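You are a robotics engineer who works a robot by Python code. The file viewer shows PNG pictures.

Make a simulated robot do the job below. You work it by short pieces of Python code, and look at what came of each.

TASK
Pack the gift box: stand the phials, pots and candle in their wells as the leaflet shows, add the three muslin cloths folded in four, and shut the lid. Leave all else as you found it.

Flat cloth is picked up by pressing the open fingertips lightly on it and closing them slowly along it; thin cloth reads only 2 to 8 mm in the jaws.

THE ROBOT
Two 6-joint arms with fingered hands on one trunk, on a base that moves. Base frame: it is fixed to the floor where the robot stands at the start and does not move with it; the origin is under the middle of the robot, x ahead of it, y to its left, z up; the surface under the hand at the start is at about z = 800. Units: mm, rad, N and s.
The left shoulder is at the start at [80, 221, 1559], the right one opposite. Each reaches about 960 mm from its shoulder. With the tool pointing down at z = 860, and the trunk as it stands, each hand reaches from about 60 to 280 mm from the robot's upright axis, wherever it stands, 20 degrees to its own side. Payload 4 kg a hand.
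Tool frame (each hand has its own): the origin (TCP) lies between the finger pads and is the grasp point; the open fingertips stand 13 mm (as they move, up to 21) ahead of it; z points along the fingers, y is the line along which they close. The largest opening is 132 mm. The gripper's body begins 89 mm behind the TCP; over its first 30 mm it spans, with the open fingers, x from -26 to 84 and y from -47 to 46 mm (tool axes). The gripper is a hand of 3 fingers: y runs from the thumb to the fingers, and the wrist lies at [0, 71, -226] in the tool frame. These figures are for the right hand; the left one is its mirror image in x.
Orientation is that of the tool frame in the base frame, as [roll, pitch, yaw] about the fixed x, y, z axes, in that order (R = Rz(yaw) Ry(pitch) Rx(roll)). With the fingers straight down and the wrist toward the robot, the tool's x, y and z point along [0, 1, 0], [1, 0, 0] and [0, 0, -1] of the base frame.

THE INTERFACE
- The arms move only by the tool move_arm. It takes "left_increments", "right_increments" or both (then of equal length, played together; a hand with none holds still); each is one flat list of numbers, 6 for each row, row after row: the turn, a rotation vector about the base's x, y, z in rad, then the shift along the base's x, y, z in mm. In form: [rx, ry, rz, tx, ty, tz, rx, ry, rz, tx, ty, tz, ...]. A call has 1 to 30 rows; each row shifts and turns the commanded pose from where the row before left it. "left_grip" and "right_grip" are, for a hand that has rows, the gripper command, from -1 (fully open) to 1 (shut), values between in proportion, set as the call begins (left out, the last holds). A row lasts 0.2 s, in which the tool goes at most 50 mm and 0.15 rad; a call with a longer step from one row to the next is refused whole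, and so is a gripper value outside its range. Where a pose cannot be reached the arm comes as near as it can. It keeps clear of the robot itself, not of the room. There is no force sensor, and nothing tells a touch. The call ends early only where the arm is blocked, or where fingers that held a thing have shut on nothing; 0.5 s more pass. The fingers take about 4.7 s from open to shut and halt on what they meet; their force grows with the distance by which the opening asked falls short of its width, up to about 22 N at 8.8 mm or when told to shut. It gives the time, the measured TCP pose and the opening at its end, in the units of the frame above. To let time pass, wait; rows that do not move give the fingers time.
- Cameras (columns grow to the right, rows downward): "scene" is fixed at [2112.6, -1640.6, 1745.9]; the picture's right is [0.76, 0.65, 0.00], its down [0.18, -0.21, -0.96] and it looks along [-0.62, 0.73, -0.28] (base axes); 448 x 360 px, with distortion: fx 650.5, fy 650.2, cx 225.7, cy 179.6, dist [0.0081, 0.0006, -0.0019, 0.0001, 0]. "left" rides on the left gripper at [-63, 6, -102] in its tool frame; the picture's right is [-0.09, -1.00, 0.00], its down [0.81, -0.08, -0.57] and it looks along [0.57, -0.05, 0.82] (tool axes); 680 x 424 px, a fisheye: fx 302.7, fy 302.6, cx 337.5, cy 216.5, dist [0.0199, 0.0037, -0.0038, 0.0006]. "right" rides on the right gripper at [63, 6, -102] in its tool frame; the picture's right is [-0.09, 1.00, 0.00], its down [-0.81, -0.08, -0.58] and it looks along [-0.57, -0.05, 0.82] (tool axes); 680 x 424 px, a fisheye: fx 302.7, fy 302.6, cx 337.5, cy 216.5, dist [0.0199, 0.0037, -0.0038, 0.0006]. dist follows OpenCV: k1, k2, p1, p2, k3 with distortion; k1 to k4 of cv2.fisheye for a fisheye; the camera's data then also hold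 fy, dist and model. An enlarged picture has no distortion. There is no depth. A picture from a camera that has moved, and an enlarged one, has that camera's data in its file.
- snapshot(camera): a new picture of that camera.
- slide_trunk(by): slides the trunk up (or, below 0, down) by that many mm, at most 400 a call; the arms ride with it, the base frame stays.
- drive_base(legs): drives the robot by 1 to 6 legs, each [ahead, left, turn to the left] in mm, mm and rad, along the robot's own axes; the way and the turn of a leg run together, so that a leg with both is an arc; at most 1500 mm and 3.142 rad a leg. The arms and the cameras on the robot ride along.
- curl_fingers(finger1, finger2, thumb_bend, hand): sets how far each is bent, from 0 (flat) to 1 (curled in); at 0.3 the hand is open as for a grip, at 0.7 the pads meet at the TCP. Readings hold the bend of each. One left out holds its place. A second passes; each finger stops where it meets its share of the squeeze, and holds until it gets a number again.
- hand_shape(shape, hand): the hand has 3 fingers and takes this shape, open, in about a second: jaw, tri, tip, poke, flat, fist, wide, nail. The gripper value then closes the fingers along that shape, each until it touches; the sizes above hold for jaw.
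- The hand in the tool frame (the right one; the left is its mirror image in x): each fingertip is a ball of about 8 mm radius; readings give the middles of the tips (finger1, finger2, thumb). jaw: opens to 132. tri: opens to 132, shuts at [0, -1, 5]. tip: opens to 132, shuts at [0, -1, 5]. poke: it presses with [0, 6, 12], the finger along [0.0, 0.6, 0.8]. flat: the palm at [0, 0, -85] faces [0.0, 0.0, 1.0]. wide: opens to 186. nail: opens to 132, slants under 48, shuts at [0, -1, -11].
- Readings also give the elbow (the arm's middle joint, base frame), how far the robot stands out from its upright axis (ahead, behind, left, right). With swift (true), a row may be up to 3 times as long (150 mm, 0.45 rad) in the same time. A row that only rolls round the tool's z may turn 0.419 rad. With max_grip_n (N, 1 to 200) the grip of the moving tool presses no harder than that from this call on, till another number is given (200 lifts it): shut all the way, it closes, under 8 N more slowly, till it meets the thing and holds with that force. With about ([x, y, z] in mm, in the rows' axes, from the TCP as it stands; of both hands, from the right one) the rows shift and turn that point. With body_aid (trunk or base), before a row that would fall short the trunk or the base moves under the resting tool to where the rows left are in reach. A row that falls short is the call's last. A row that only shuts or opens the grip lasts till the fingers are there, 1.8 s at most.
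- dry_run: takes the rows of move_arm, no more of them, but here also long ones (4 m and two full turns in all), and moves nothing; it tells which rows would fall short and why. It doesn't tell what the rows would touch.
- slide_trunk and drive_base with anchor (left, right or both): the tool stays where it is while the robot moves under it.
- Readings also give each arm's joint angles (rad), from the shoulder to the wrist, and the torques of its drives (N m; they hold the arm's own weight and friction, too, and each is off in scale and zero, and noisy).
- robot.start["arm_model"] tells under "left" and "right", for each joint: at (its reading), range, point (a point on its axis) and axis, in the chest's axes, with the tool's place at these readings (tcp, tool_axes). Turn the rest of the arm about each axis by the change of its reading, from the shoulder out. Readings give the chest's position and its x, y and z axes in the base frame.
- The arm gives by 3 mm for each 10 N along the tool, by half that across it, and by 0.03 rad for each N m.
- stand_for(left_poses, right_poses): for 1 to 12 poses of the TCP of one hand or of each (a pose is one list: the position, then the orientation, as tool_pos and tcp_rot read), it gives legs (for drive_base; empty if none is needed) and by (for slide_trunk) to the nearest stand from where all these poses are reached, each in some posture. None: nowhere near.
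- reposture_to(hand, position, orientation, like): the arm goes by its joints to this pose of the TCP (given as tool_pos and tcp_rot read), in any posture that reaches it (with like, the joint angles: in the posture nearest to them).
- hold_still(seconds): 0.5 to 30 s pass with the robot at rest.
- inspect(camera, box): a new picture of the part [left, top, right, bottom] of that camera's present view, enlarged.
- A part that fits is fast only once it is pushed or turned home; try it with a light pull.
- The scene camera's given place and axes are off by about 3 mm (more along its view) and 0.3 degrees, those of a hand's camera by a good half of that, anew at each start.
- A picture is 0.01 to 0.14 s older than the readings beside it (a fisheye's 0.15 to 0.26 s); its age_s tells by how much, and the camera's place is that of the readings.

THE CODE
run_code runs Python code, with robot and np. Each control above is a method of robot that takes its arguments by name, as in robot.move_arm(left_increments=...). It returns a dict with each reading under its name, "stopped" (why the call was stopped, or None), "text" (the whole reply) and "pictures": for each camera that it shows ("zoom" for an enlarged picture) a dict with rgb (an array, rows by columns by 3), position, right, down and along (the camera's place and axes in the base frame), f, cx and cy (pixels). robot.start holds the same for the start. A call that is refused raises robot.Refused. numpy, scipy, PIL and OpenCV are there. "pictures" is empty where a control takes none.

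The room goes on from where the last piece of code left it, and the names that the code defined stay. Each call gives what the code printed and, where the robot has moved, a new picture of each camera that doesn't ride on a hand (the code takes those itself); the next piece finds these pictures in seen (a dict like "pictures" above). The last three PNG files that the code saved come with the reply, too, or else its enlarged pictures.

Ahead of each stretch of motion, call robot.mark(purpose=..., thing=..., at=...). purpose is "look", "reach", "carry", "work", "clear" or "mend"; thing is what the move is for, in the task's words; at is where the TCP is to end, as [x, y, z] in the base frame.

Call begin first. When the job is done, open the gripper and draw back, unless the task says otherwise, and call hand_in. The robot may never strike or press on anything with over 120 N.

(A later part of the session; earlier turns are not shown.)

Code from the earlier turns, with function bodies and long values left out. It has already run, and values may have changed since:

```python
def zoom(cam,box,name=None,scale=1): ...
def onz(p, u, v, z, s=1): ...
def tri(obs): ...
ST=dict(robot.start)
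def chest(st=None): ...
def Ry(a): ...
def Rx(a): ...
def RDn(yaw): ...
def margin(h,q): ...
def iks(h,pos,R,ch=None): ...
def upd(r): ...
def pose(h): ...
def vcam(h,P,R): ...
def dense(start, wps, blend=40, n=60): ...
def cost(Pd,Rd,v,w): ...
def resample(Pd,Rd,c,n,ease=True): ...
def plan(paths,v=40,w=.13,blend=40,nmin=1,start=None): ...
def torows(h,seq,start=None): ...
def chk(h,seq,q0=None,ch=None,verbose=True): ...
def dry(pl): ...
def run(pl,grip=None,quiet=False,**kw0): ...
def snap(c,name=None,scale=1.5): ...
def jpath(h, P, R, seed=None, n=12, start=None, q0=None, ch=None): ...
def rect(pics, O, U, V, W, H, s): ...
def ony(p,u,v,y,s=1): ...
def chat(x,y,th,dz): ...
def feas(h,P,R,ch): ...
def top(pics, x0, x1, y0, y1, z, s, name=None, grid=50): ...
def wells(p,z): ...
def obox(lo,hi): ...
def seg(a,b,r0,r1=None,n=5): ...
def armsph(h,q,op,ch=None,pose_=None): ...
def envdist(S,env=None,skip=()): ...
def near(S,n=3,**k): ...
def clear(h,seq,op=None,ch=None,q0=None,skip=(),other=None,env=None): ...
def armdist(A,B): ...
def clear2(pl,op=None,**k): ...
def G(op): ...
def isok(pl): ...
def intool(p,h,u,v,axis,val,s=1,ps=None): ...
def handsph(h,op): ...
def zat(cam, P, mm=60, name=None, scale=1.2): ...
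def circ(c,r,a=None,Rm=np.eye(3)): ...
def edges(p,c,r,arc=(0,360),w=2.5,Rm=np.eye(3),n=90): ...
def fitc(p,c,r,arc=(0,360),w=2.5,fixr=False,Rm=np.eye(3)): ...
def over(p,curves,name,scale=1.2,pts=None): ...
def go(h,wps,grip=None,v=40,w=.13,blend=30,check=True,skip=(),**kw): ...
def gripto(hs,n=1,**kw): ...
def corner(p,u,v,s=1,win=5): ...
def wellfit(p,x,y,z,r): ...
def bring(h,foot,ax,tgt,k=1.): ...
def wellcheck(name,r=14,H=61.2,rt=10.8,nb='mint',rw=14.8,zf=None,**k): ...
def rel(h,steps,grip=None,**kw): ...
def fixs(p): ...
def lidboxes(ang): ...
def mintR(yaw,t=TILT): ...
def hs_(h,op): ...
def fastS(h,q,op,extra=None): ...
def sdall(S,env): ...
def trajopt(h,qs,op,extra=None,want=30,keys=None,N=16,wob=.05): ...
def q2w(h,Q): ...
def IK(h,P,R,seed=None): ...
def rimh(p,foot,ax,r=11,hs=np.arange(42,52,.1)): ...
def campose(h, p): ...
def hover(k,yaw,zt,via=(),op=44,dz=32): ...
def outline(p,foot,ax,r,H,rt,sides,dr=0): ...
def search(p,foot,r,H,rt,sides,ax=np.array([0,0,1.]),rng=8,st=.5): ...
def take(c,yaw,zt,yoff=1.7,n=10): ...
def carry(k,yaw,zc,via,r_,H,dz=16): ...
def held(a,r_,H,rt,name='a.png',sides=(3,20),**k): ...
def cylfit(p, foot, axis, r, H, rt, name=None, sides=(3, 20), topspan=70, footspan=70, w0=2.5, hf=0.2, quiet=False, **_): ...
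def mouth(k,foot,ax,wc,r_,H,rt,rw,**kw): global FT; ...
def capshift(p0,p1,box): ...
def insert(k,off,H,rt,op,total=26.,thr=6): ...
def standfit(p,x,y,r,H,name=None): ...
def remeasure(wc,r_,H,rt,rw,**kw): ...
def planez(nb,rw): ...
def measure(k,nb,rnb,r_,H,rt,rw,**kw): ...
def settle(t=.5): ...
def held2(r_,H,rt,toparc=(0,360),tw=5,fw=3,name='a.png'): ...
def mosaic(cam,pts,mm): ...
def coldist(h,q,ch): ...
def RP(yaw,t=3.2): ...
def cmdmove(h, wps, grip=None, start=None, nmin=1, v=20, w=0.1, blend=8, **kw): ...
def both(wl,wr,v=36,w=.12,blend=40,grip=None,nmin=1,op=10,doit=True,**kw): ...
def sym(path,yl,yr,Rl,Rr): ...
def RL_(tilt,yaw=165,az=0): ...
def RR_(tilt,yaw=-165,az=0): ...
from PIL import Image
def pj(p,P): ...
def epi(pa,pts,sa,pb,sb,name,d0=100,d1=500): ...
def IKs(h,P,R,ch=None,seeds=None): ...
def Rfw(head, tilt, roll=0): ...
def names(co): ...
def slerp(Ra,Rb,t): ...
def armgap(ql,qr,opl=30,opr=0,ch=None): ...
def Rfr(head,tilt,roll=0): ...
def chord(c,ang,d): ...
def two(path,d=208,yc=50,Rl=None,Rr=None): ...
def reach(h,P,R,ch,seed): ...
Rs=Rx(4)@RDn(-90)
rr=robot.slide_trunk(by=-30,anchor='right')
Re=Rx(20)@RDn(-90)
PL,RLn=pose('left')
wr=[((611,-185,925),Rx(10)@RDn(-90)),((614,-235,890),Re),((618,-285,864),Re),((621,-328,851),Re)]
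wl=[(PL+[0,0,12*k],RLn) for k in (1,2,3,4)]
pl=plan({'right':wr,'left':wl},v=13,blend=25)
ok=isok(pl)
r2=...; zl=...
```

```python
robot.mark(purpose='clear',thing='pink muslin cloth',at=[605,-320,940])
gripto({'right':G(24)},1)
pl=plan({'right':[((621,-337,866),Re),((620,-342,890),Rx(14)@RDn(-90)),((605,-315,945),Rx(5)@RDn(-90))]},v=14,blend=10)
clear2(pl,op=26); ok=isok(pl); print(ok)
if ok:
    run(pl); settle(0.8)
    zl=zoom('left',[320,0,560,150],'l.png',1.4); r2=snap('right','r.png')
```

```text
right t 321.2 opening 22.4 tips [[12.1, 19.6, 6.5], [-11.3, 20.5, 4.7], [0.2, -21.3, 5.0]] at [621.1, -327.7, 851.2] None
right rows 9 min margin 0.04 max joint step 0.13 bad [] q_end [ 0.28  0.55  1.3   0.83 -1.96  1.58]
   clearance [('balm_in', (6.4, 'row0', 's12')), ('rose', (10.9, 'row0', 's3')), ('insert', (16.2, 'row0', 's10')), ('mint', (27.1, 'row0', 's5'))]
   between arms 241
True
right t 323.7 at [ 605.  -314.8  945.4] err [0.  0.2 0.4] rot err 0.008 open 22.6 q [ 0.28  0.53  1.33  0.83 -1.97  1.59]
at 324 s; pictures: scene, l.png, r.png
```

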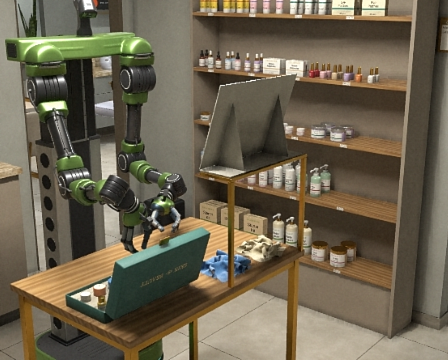

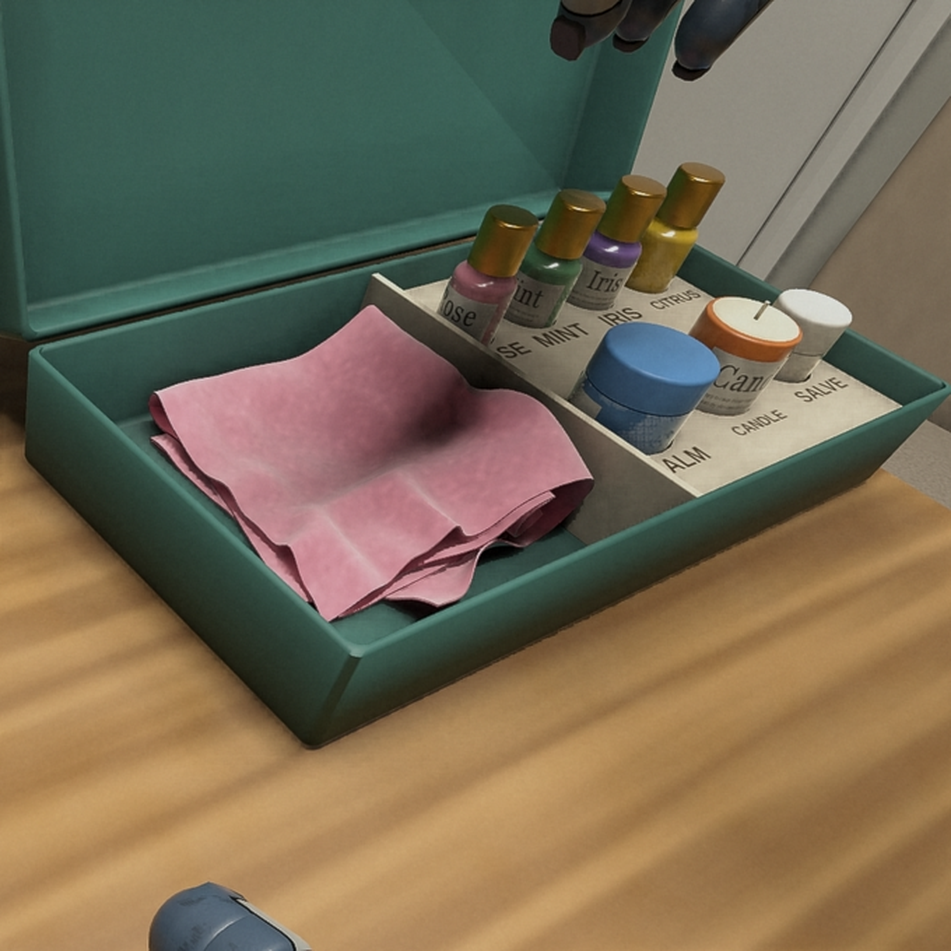

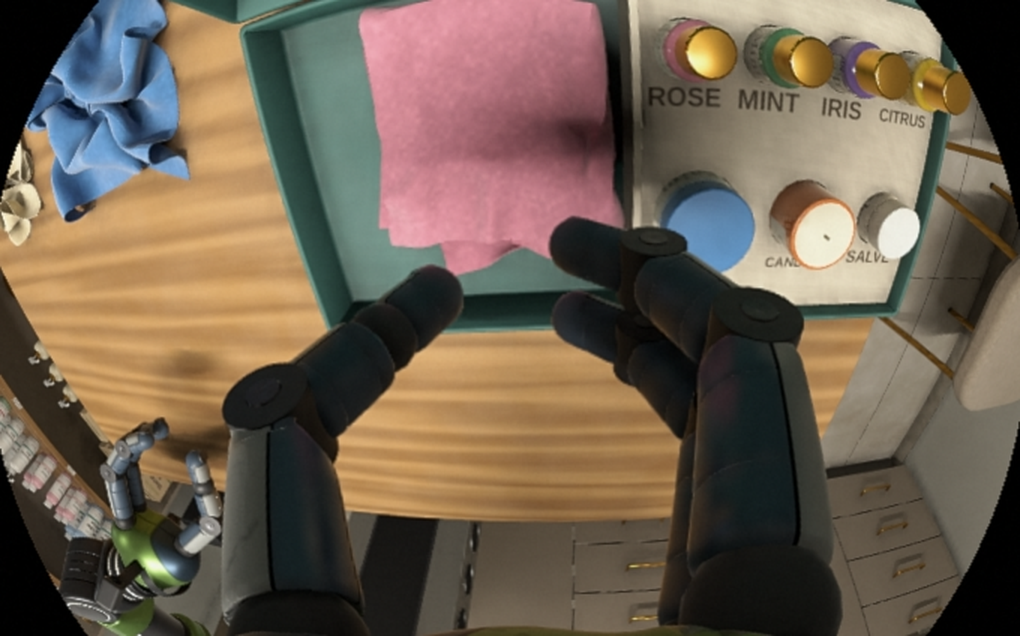

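```python
print('fold height',tri([(zl,371,306,1.4),(r2,598,5,1.5)]))
bl=zat('left',(715,-20,815),150,'l.png',1.5); br=zat('right',(715,-20,815),140,'r.png',1.4); bs=zat('scene',(720,-20,815),140,'s.png',2.2); bs2=fixs(bs)
```

```text
fold height (array([ 684.43, -350.59,  835.79]), [0.0, 0.0])
at 324 s; pictures: l.png, r.png, s.png
```

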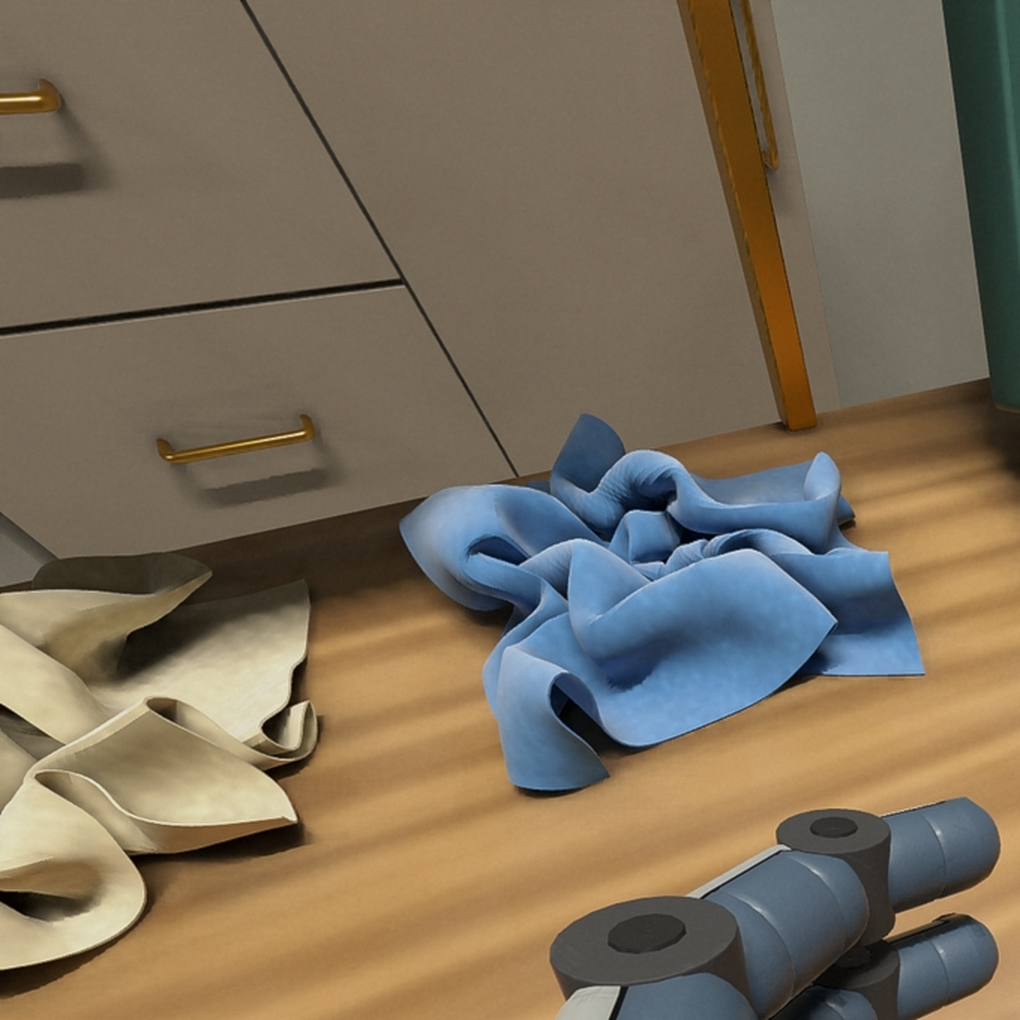

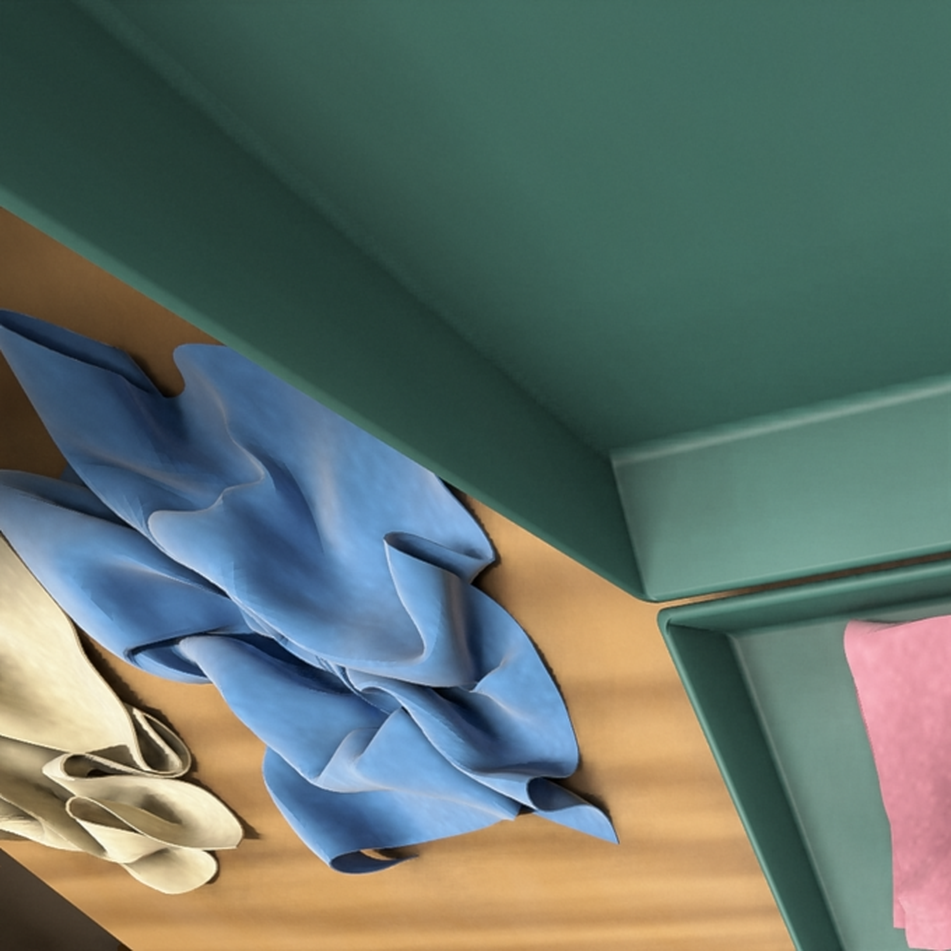

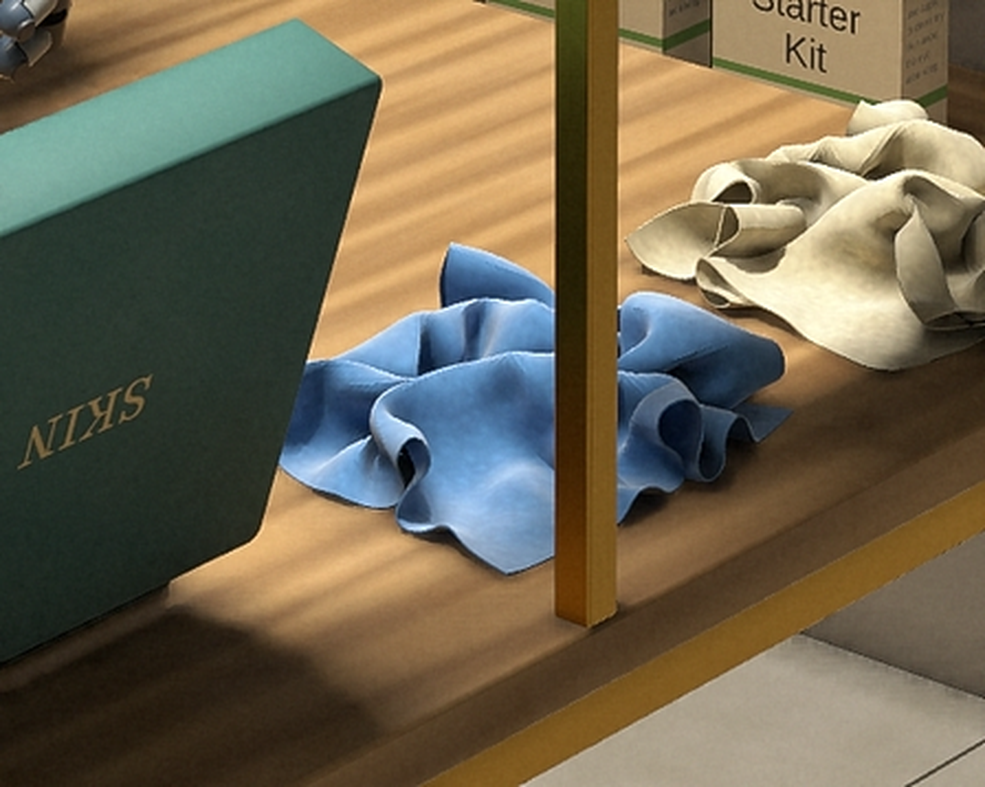

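```python
NR=tri([(bl,923,674,1.5),(br,618,843,1.4)]); NL=tri([(bl,609,776,1.5),(br,418,856,1.4)]); print(NR,NL)
print('crest R',tri([(bl,887,551,1.5),(br,532,782,1.4)]),'crest L',tri([(bl,560,675,1.5),(br,331,864,1.4),(bs2,450,245,2.2)]))
a1=zat('left',NR[0]+[5,15,10],55,None); a2=zat('right',NR[0]+[5,15,10],55,None)
b1=zat('left',NL[0]+[10,5,10],55,None); b2=zat('right',NL[0]+[10,5,10],55,None)
Image.fromarray(np.hstack([a1['rgb'],a2['rgb']])).save('a.png'); Image.fromarray(np.hstack([b1['rgb'],b2['rgb']])).save('b.png')
```

```text
(array([626.41, -81.63, 802.12]), [1.4, 1.4]) (array([629.37,  42.6 , 802.68]), [1.5, 1.5])
crest R (array([659.53, -87.27, 832.5 ]), [0.5, 0.5]) crest L (array([636.79,  38.54, 838.52]), [2.0, 1.9, 1.7])
at 324 s; pictures: a.png, b.png
```

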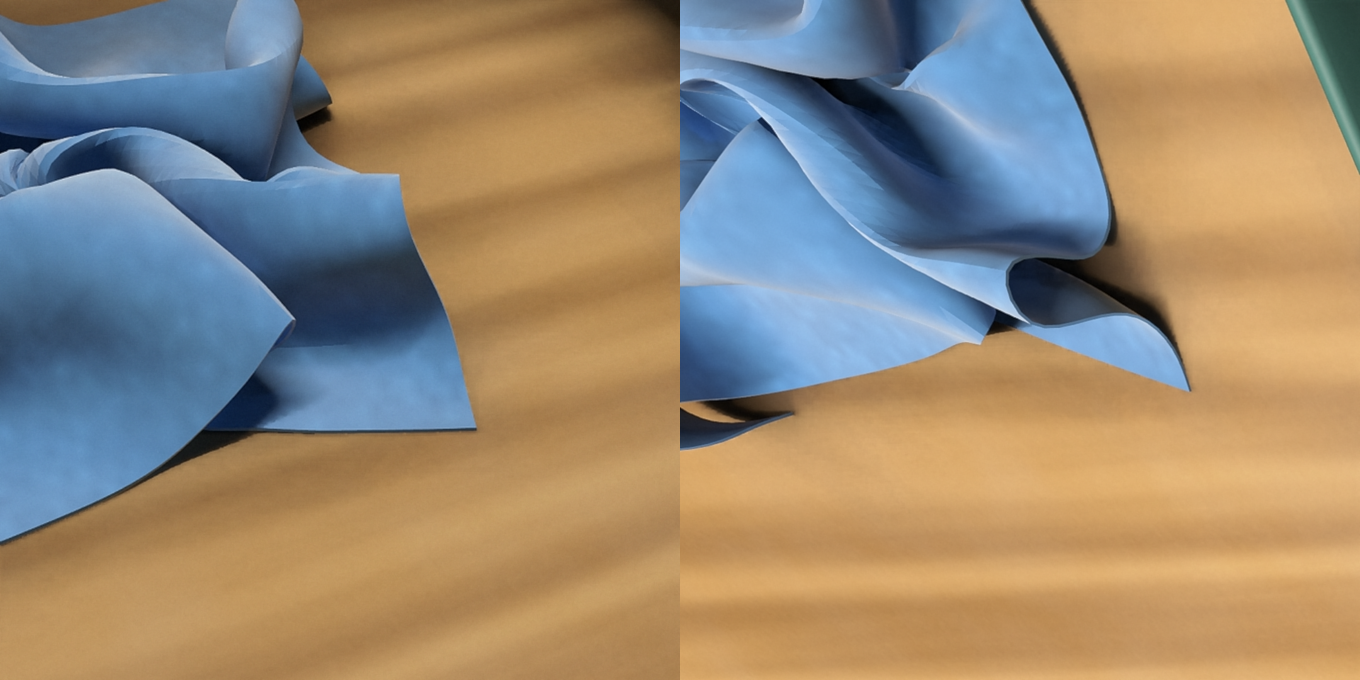

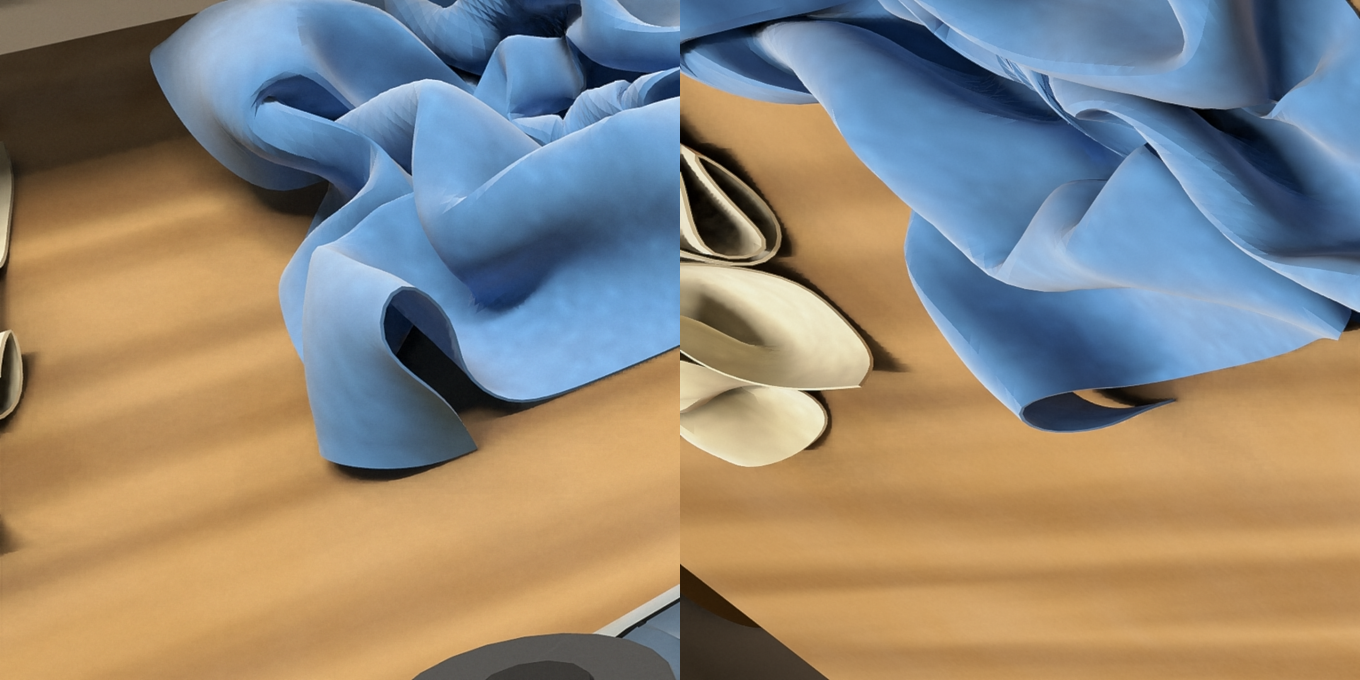

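```python
print('tip',tri([(b1,477,451,1),(b2,1177-680,401,1)]))
print('left wall foot',[np.round(onz(b1,u,v,803)) for u,v in [(440,461),(380,468),(325,459),(305,362)]])
print('near edge foot',[np.round(onz(b1,u,v,802)) for u,v in [(485,393),(520,401),(600,380),(675,350)]])
for (u,v),(u2,v2) in [((402,289),(1022,410)),((384,320),(1040,430)),((435,300),(1030,402)),((465,375),(1100,390)),((430,385),(1110,424)),((318,250),(908,260))]:
    print((u,v),tri([(b1,u,v,1),(b2,u2-680,v2,1)]))
epi(b1,[(402,289),(384,325),(430,385),(445,320),(465,375),(520,401),(318,250)],1,b2,1.4,'a.png',200,330)
```

```text
tip (array([628.75,  42.71, 801.9 ]), [1.4, 1.4])
left wall foot [array([627.,  50., 803.]), array([631.,  61., 803.]), array([639.,  71., 803.]), array([671.,  68., 803.])]
near edge foot [array([644.,  35., 802.]), array([638.,  29., 802.]), array([636.,  10., 802.]), array([637.,  -9., 802.])]
(402, 289) (array([636.15,  36.89, 839.37]), [1.5, 1.5])
(384, 320) (array([630.46,  42.17, 837.27]), [0.7, 0.7])
(435, 300) (array([636.84,  33.55, 836.59]), [3.4, 3.4])
(465, 375) (array([635.56,  37.  , 818.67]), [3.5, 3.5])
(430, 385) (array([627.64,  42.05, 822.29]), [0.8, 0.8])
(318, 250) (array([673.54,  51.12, 827.35]), [1.4, 1.4])
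at 324 s; pictures: a.png
```

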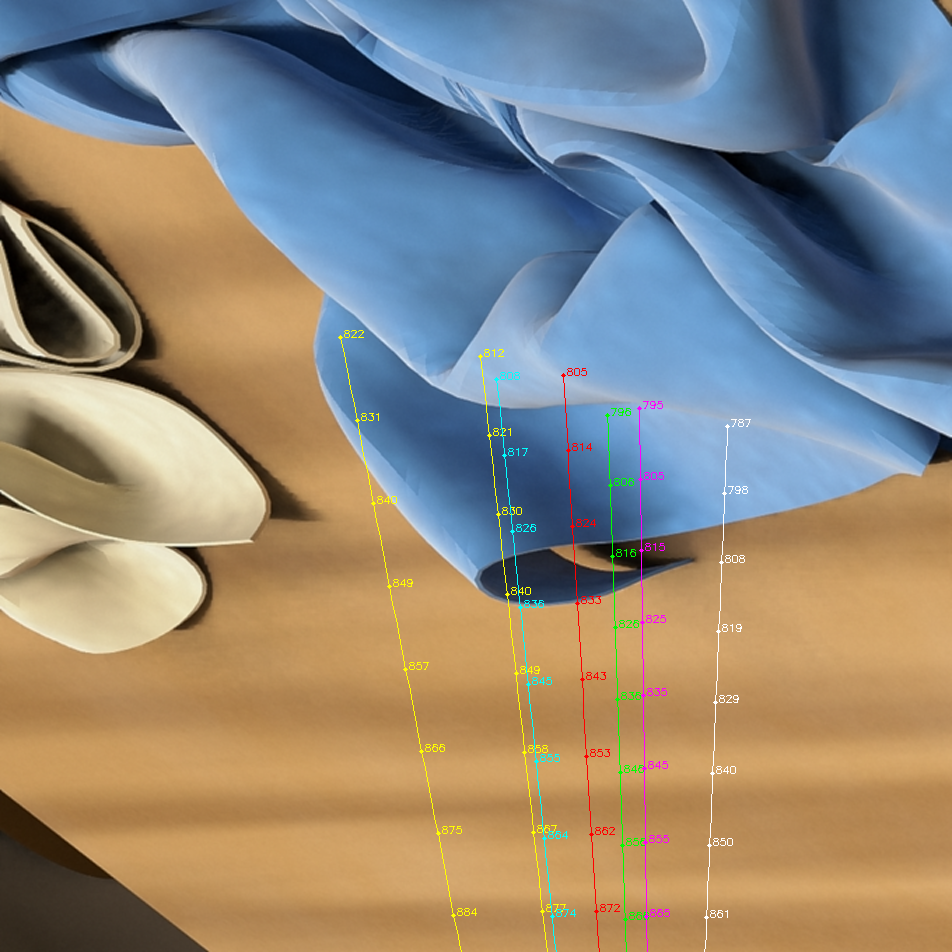

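```python
PL,RLn=pose('left'); PR,RRn=pose('right')
Rg=RP(120,1.0); Rrw=Rfr(25,50,0)
wl=[((540,20,905),slerp(RLn,Rg,0.55)),((632,52,880),Rg),((641,52,850),Rg)]
wr=[((540,-270,950),slerp(RRn,Rrw,0.35)),((470,-200,915),slerp(RRn,Rrw,0.8)),((450,-150,890),Rrw)]
pl=plan({'left':wl,'right':wr},v=26,blend=25); clear2(pl,op=50); ok=isok(pl); print(ok)
robot.mark(purpose='reach',thing='blue muslin cloth',at=[641,52,819])
if ok:
    run(pl,grip={'left':G(50),'right':G(34)}); settle(0.5)
    l=snap('left','l.png'); r=snap('right','r.png')
```

```text
left rows 16 min margin 0.65 max joint step 0.18 bad [] q_end [-0.15  0.49  1.15  0.55 -1.22  2.16]
   clearance [('table', (36.4, 'row15', 's20')), ('shelf', (76.5, 'row13', 's49')), ('leaflet', (83.4, 'row13', 's49')), ('box f', (152.6, 'row1', 's20'))]
right rows 16 min margin 0.04 max joint step 0.11 bad [] q_end [ 0.14 -0.31  1.98  1.04 -1.48  0.66]
   clearance [('box f', (62.4, 'row15', 's10')), ('box l', (62.4, 'row15', 's10')), ('table', (69.6, 'row15', 's10')), ('rose', (80.5, 'row0', 's0'))]
   between arms 175
True
left t 328.9 at [641.   52.4 849.4] err [ 0.   0.4 -0.6] rot err 0.006 open 50.2 q [-0.15  0.47  1.18  0.55 -1.23  2.17]
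right t 328.9 at [ 449.6 -150.1  889.7] err [-0.4 -0.1 -0.3] rot err 0.007 open 32.3 q [ 0.15 -0.32  2.    1.04 -1.49  0.67]
at 329 s; pictures: scene, l.png, r.png
```

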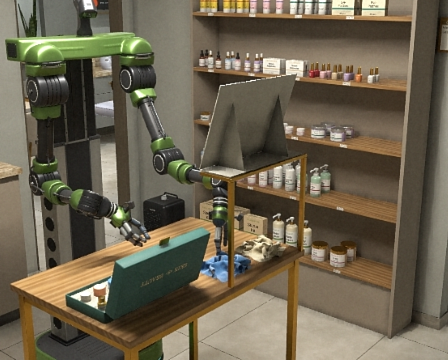

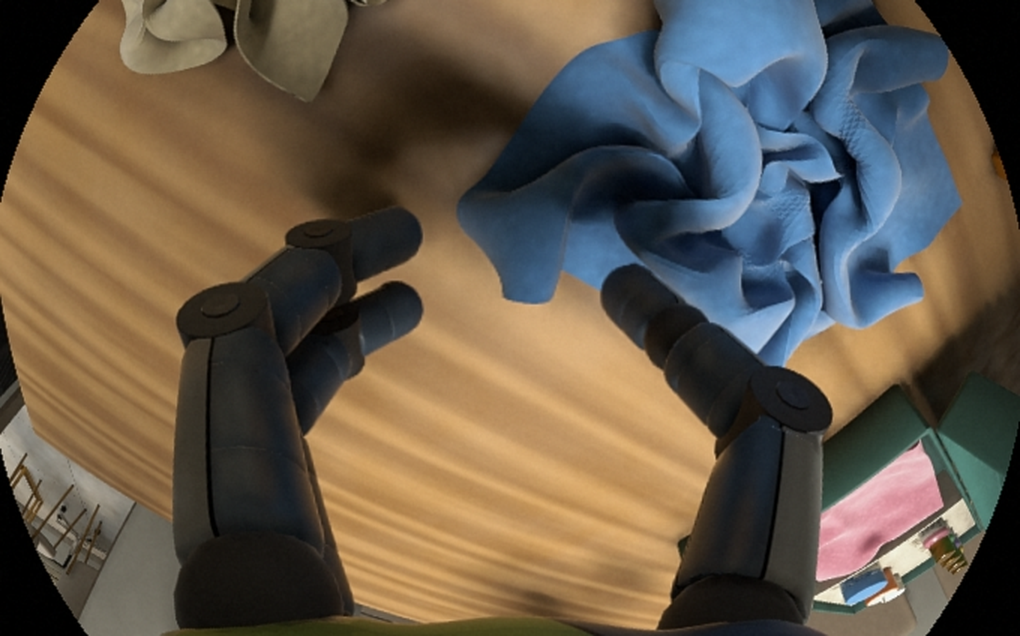

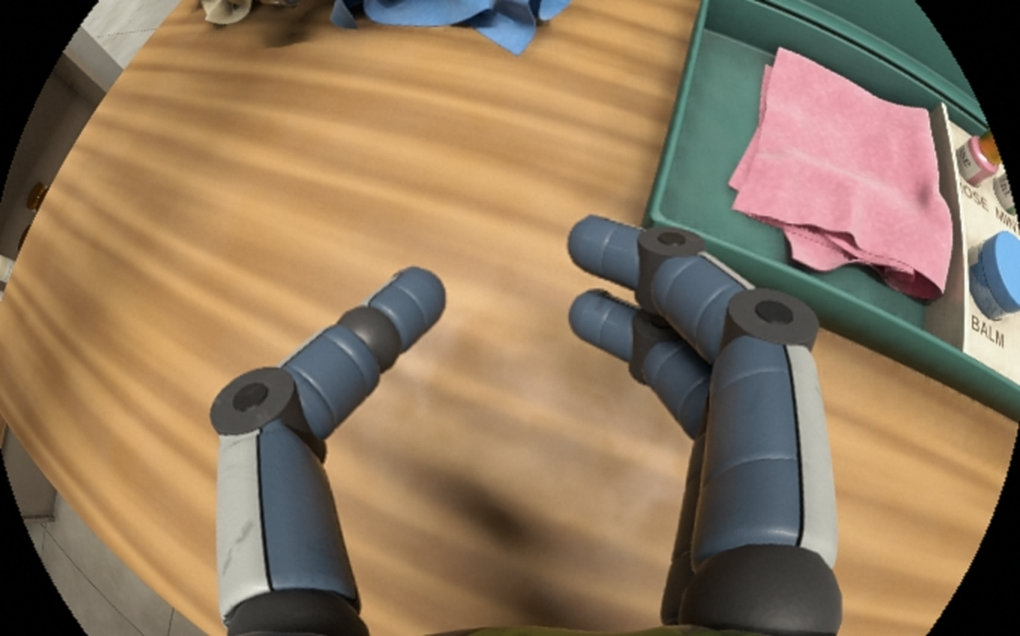

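```python
P_,R_=pose('left'); tips=np.array(ST['left_fingertips'])
for t in tips:
    P=np.array([640,54,821.])+Rg@t; print(np.round(P),np.round(pj(l,P)*1.5))
go('left',[((640,54,821),Rg)],v=10,grip=G(44),skip=('table',))
gripto({'left':1.0},4,max_grip_n=14)
print(ST['left_opening'])
settle(0.5); l=snap('left','l.png')
```

```text
[634.  89. 817.] [402. 201.]
[613.  77. 817.] [403. 268.]
[657.  25. 816.] [605. 252.]
left rows 4 min margin 0.80 max joint step 0.04 bad [] q_end [-0.15  0.49  1.05  0.57 -1.15  2.11]
   clearance [('shelf', (83.1, 'row0', 's49')), ('leaflet', (92.5, 'row0', 's49')), ('post1', (179.4, 'row0', 's25')), ('box l', (183.9, 'row3', 's25'))]
left t 330.6 at [640.8  54.2 821.7] err [0.8 0.2 0.7] rot err 0.005 open 42.8 q [-0.15  0.48  1.08  0.56 -1.16  2.13]
left t 333.6 opening 0.0 tips [[-11.8, 5.4, 6.5], [12.7, 6.2, 5.9], [0.3, -5.7, 5.0]] at [640.5, 54.3, 821.5] None
0.0
at 334 s; pictures: scene, l.png
```

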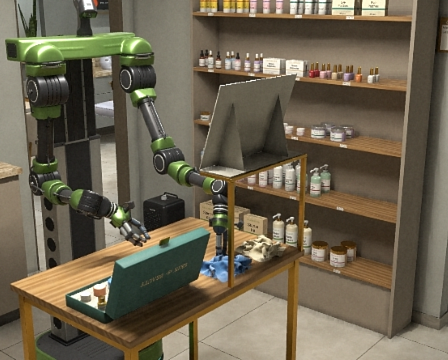

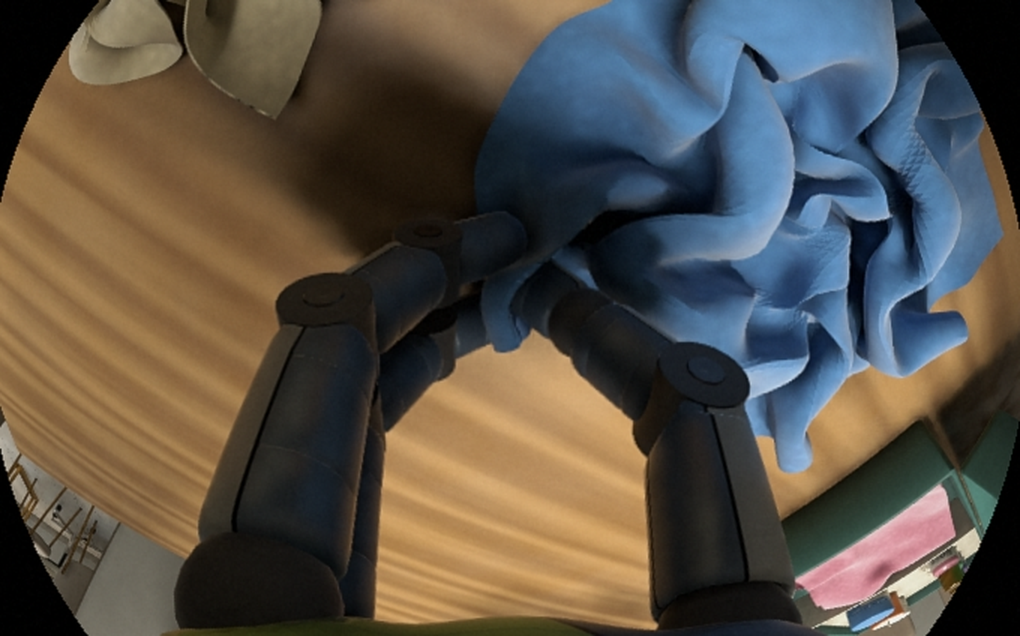

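```python
robot.mark(purpose='work',thing='blue muslin cloth',at=[500,55,1040])
go('left',[((615,56,865),Rg),((500,55,920),Rg)],v=26,max_grip_n=200)
rr=robot.slide_trunk(by=120,anchor='right'); upd(rr); print(rr['stopped'],pose('left')[0],pose('right')[0],ST['chest position'])
settle(0.8)
l=snap('left','l.png'); r=snap('right','r.png'); zs=zoom('scene',[150,160,260,280],'s.png',2)
```

```text
left rows 8 min margin 0.49 max joint step 0.13 bad [] q_end [-0.19  0.13  1.87  0.5  -1.52  2.39]
   clearance [('table', (19.2, 'row0', 's20')), ('shelf', (95.1, 'row0', 's49')), ('leaflet', (103.5, 'row1', 's49')), ('box l', (194.2, 'row0', 's25'))]
left t 336.3 at [500.2  54.2 919.6] err [ 0.2 -0.8 -0.4] rot err 0.008 open 0.0 q [-0.2   0.12  1.88  0.5  -1.51  2.38]
None [ 500.6   54.4 1039.9] [ 449.7 -150.9  889.3] [-14.7, -27.4, 1525.8]
at 341 s; pictures: scene, l.png, r.png, s.png
```

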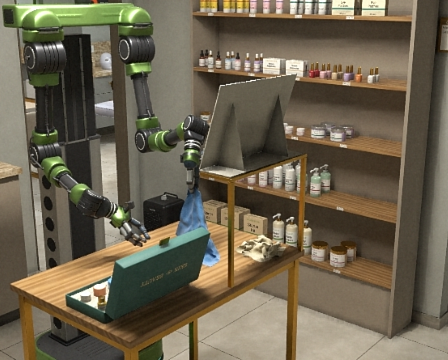

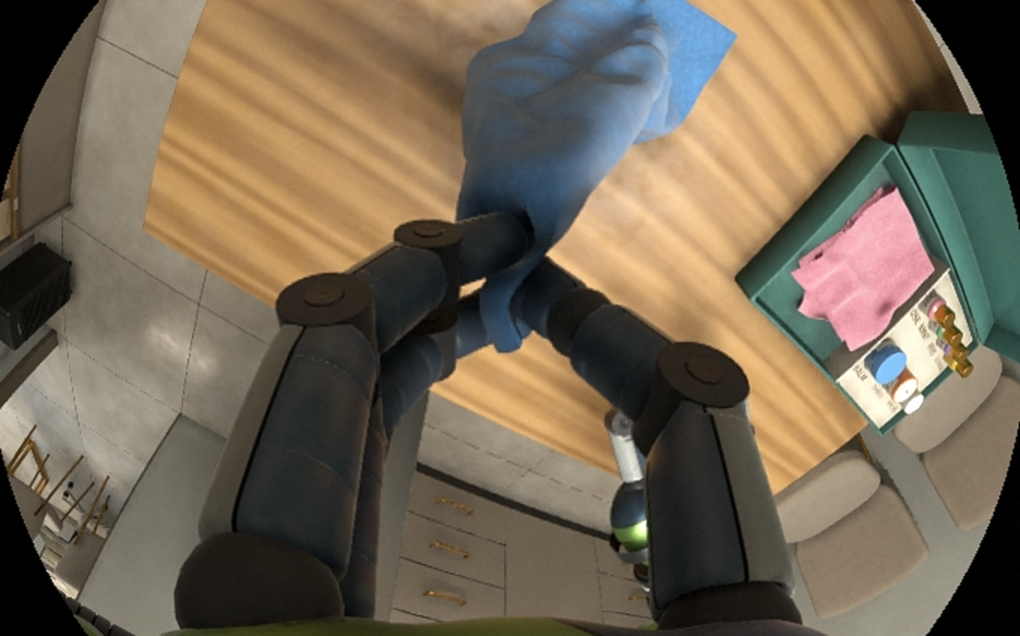

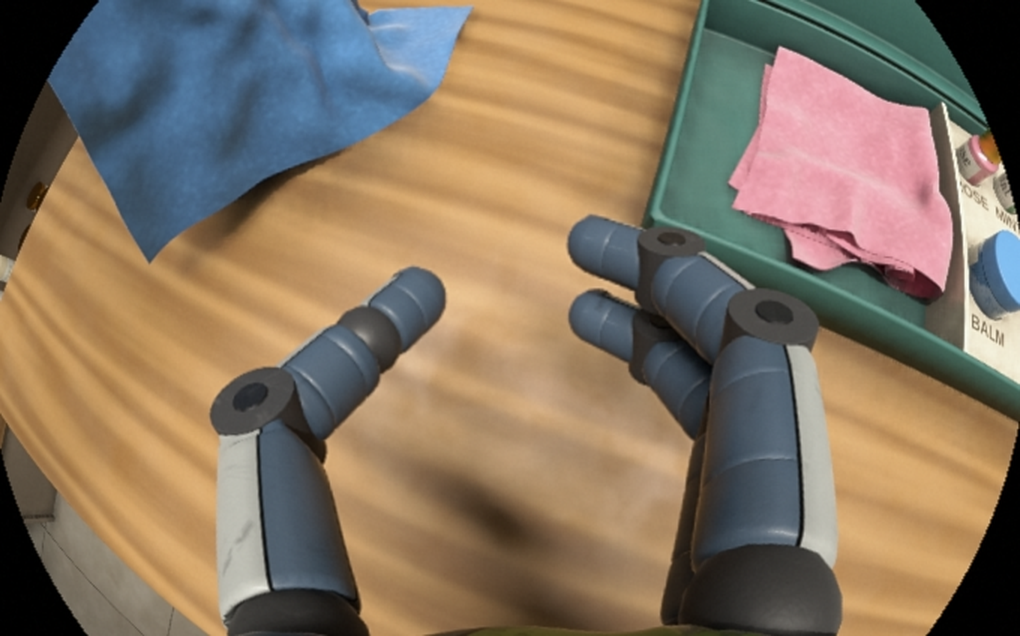

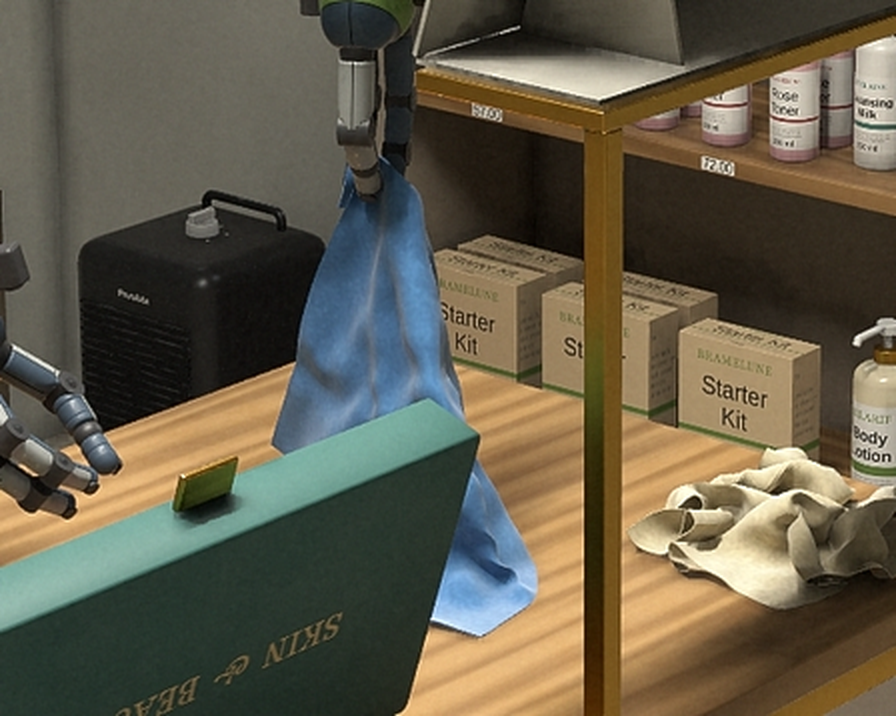

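```python
zr=zoom('right',[20,0,320,220],'r.png',1.4)
zs=zoom('scene',[170,190,215,245],'s.png',2); zs2=fixs(zs)
```

```text
at 341 s; pictures: r.png, s.png
```

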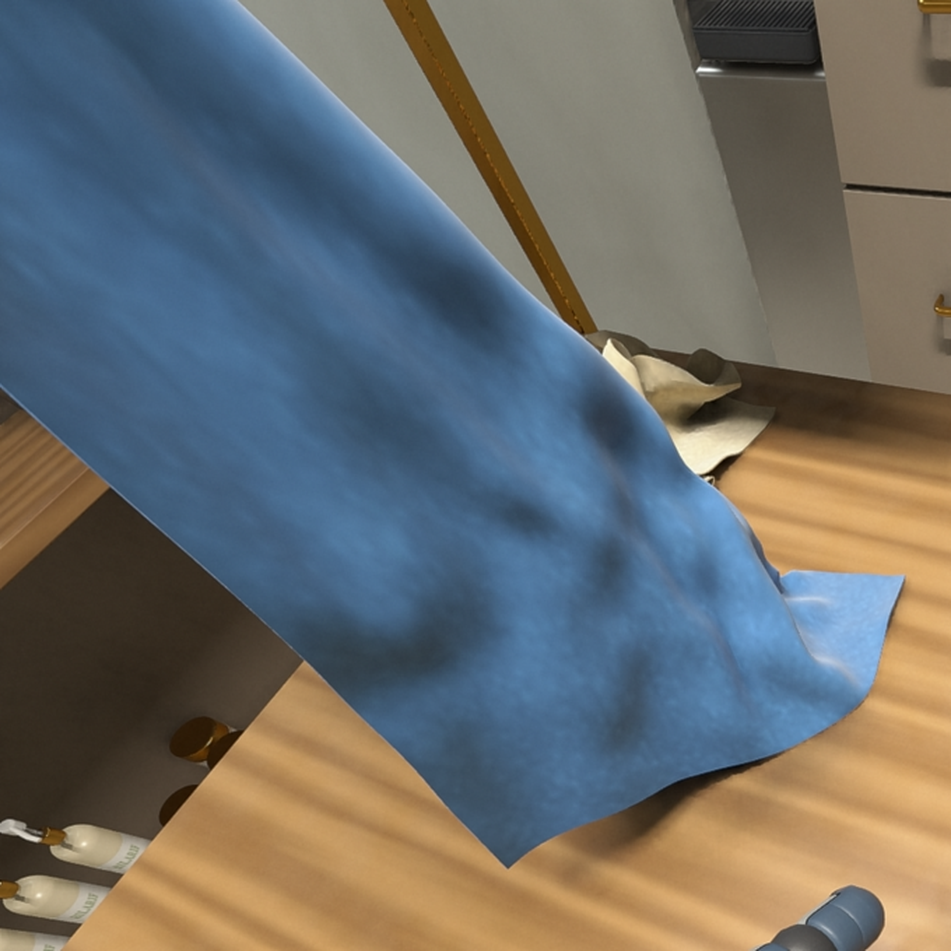

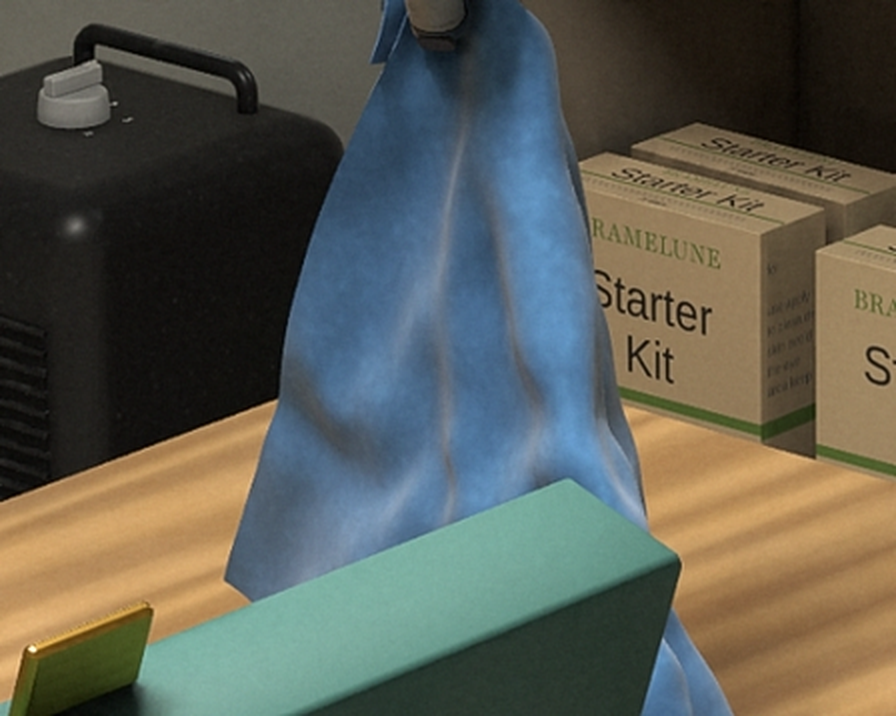

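```python
def edgept(pa,uv,sa,pb,poly,sb):
    # point of picture a matched along a polyline of picture b
    best=None
    poly=np.array(poly,float)
    for i in range(len(poly)-1):
        for t in np.linspace(0,1,30):
            q=poly[i]*(1-t)+poly[i+1]*t
            P,e=tri([(pa,uv[0],uv[1],sa),(pb,q[0],q[1],sb)])
            if best is None or e[0]<best[1][0]: best=(P,e,q)
    return best
NR=tri([(zr,509,868,1.4),(zs2,224,579,2)]); print(NR)
up=[(224,579),(250,490),(275,410),(288,320),(310,235),(345,150)]
for uv in [(440,797),(385,740),(290,645),(150,525)]: print('up',edgept(zr,uv,1.4,zs2,up,2))
low=[(509,868),(535,845),(580,827),(640,803),(685,779),(760,762)]
print('low',edgept(zs2,(252,601),2,zr,low,1.4))
print('table pts',onz(zr,800,745,803,1.4),onz(zr,862,698,803,1.4),onz(zr,905,576,802,1.4))
```

```text
(array([418.57,  42.72, 842.54]), [0.2, 0.2])
up (array([432.82,  40.88, 876.33]), [0.1, 0.1], array([251.72, 484.48]))
up (array([441.44,  40.01, 896.11]), [0.2, 0.2], array([268.97, 429.31]))
up (array([451.36,  36.47, 922.62]), [0.0, 0.0], array([283.07, 354.14]))
up (array([458.09,  36.11, 945.88]), [0.2, 0.2], array([297.1 , 284.83]))
low (array([434.48,  38.24, 840.54]), [0.0, 0.0], array([542.76, 841.9 ]))
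table pts [538.51 -22.7  803.  ] [577.54 -42.97 803.  ] [668.2  -30.84 802.  ]
at 341 s; pictures: none, as the robot has not moved
```

```python
Gp=np.array([436.,38.5,856.]); Rg2=Rfr(-2,70,0); PR,RRn=pose('right')
pre=Gp-Rg2[:,2]*58
pl=plan({'right':[((395,-60,890),slerp(RRn,Rg2,0.6)),(pre,Rg2)]},v=26,blend=30); clear2(pl,op=34); ok=isok(pl); print(ok,pre)
robot.mark(purpose='reach',thing='corner of the blue cloth',at=[436,38,856])
if ok:
    run(pl); settle(0.5)
    r=snap('right','r.png'); l=snap('left','l.png')
```

```text
right rows 9 min margin 0.00 max joint step 1.15 bad [(5, 9, 0.1), (6, 209, 1.16), (7, 275, 1.34), (8, 303, 1.42)] q_end [-1.6  -0.34  0.96  2.86 -0.96 -1.89]
   clearance [('table', (-13.7, 'row8', 's49')), ('box f', (74.2, 'row0', 's10')), ('box l', (74.2, 'row0', 's10')), ('insert', (176.2, 'row8', 's54'))]
   between arms 153
right hand would fall short: row 7, 8, 9 (row 7: joint 4 at its end (1 is at the shoulder); short by 27.0 mm and 0.07 rad; another posture of the arm reaches the last pose; with body_aid the robot looks for a place from which the rows are in reach)
right fingertips at the last pose, as now bent (base frame): [[390.0, 15.0, 886.0], [381.0, 16.0, 863.0], [387.0, 66.0, 875.0]]
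False [381.53  40.4  875.84]
at 341 s; pictures: scene
```

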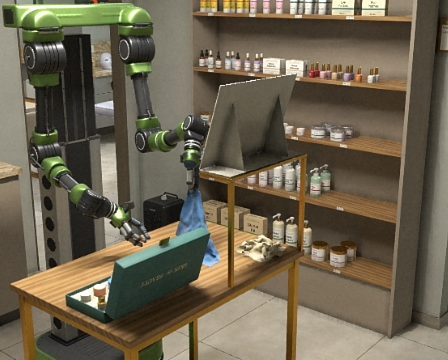

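```python
qR=list(ST['right_joint angles'])
for head in (0,10,20,30):
    for tilt,roll in ((40,0),(50,0),(60,0),(60,20),(70,20)):
        R=Rfr(head,tilt,roll); row=[]
        for P in (Gp-Rfr(-5,60,0)[:,2]*50,Gp):
            o=IKs('right',P,R,seeds=[[-0.6,-0.3,0,1.6,0.8,-0.8,1.0]])
            row.append((round(margin('right',o[0]),2),np.round(o[0][[0,4,5,6]],2).tolist(),round(coldist('right',o[0],chest()))) if o else None)
        print(head,tilt,roll,row)
```

```text
0 40 0 [(0.89, [-0.87, 0.1, -0.45, 2.11], 82), (1.04, [-0.76, 0.34, -0.41, 1.82], 78)]
0 50 0 [(0.52, [-0.94, -0.37, -0.27, 2.48], 88), (1.01, [-0.82, 0.06, -0.18, 2.0], 78)]
0 60 0 [(0.85, [-1.02, 1.73, 0.23, 0.29], 92), (0.99, [-0.88, 1.13, 0.11, 0.84], 79)]
0 60 20 [(0.86, [-0.99, -0.39, -0.34, 2.14], 90), (1.01, [-0.86, -0.09, -0.24, 1.78], 78)]
0 70 20 [(0.11, [-1.05, -1.22, -0.28, 2.89], 91), (0.96, [-0.91, 1.62, 0.14, -0.0], 79)]
10 40 0 [(0.92, [-0.77, 0.53, -0.53, 1.57], 79), (1.02, [-0.67, 0.71, -0.54, 1.33], 77)]
10 50 0 [(0.89, [-0.83, 0.55, -0.29, 1.45], 86), (0.99, [-0.71, 0.93, -0.32, 1.02], 76)]
10 60 0 [(0.88, [-0.89, 1.22, -0.05, 0.69], 90), (0.99, [-0.76, 1.82, -0.18, 0.03], 76)]
10 60 20 [(0.89, [-0.87, 0.35, -0.33, 1.28], 89), (0.99, [-0.75, 0.71, -0.33, 0.85], 76)]
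10 70 20 [(0.89, [-0.93, 0.04, -0.07, 1.5], 92), (1.0, [-0.79, 1.54, -0.13, -0.06], 77)]
20 40 0 [(0.92, [-0.67, 0.78, -0.7, 1.2], 74), (1.03, [-0.58, 0.89, -0.72, 1.03], 78)]
20 50 0 [(0.88, [-0.71, 0.98, -0.5, 0.9], 78), (0.99, [-0.6, 1.13, -0.56, 0.69], 74)]
20 60 0 [(0.87, [-0.74, 1.46, -0.35, 0.32], 82), (0.98, [-0.62, 1.58, -0.46, 0.14], 73)]
20 60 20 [(0.87, [-0.74, 0.83, -0.49, 0.66], 81), (0.98, [-0.62, 1.0, -0.54, 0.42], 73)]
20 70 20 [(0.87, [-0.77, 1.28, -0.3, 0.12], 84), (0.98, [-0.65, 1.46, -0.4, -0.14], 74)]
30 40 0 [(0.94, [-0.58, 0.9, -0.9, 0.95], 70), (1.06, [-0.49, 0.97, -0.92, 0.82], 83)]
30 50 0 [(0.9, [-0.58, 1.1, -0.75, 0.65], 70), (1.01, [-0.49, 1.17, -0.8, 0.52], 76)]
30 60 0 [(0.88, [-0.59, 1.41, -0.65, 0.24], 70), (1.0, [-0.49, 1.46, -0.73, 0.12], 74)]
30 60 20 [(0.88, [-0.6, 0.99, -0.73, 0.34], 71), (1.0, [-0.51, 1.07, -0.78, 0.19], 74)]
30 70 20 [(0.87, [-0.61, 1.31, -0.6, -0.07], 72), (1.0, [-0.5, 1.38, -0.68, -0.22], 74)]
at 341 s; pictures: none, as the robot has not moved
```

```python
Rg2=Rfr(15,55,8); pre=Gp+np.array([-48,1,12])
pl=plan({'right':[((400,-60,888),slerp(RRn,Rg2,0.6)),(pre,Rg2)]},v=26,blend=30); clear2(pl,op=34); ok=isok(pl); print(ok,pre)
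if ok:
    run(pl); settle(0.5)
    r=snap('right','r.png'); l=snap('left','l.png'); zs=zoom('scene',[150,190,215,255],'s.png',2); zs2=fixs(zs)
```

```text
right rows 9 min margin 0.74 max joint step 0.14 bad [] q_end [-0.79 -0.27  1.5   0.89 -0.34  0.89]
   clearance [('table', (50.2, 'row8', 's10')), ('box f', (73.3, 'row0', 's10')), ('box l', (73.3, 'row0', 's10')), ('insert', (193.2, 'row0', 's15'))]
   between arms 132
True [388.   39.5 868. ]
right t 343.0 at [388.   39.8 868.7] err [0.  0.3 0.7] rot err 0.004 open 32.3 q [-0.8  -0.28  1.52  0.88 -0.34  0.89]
at 344 s; pictures: scene, r.png, l.png, s.png
```

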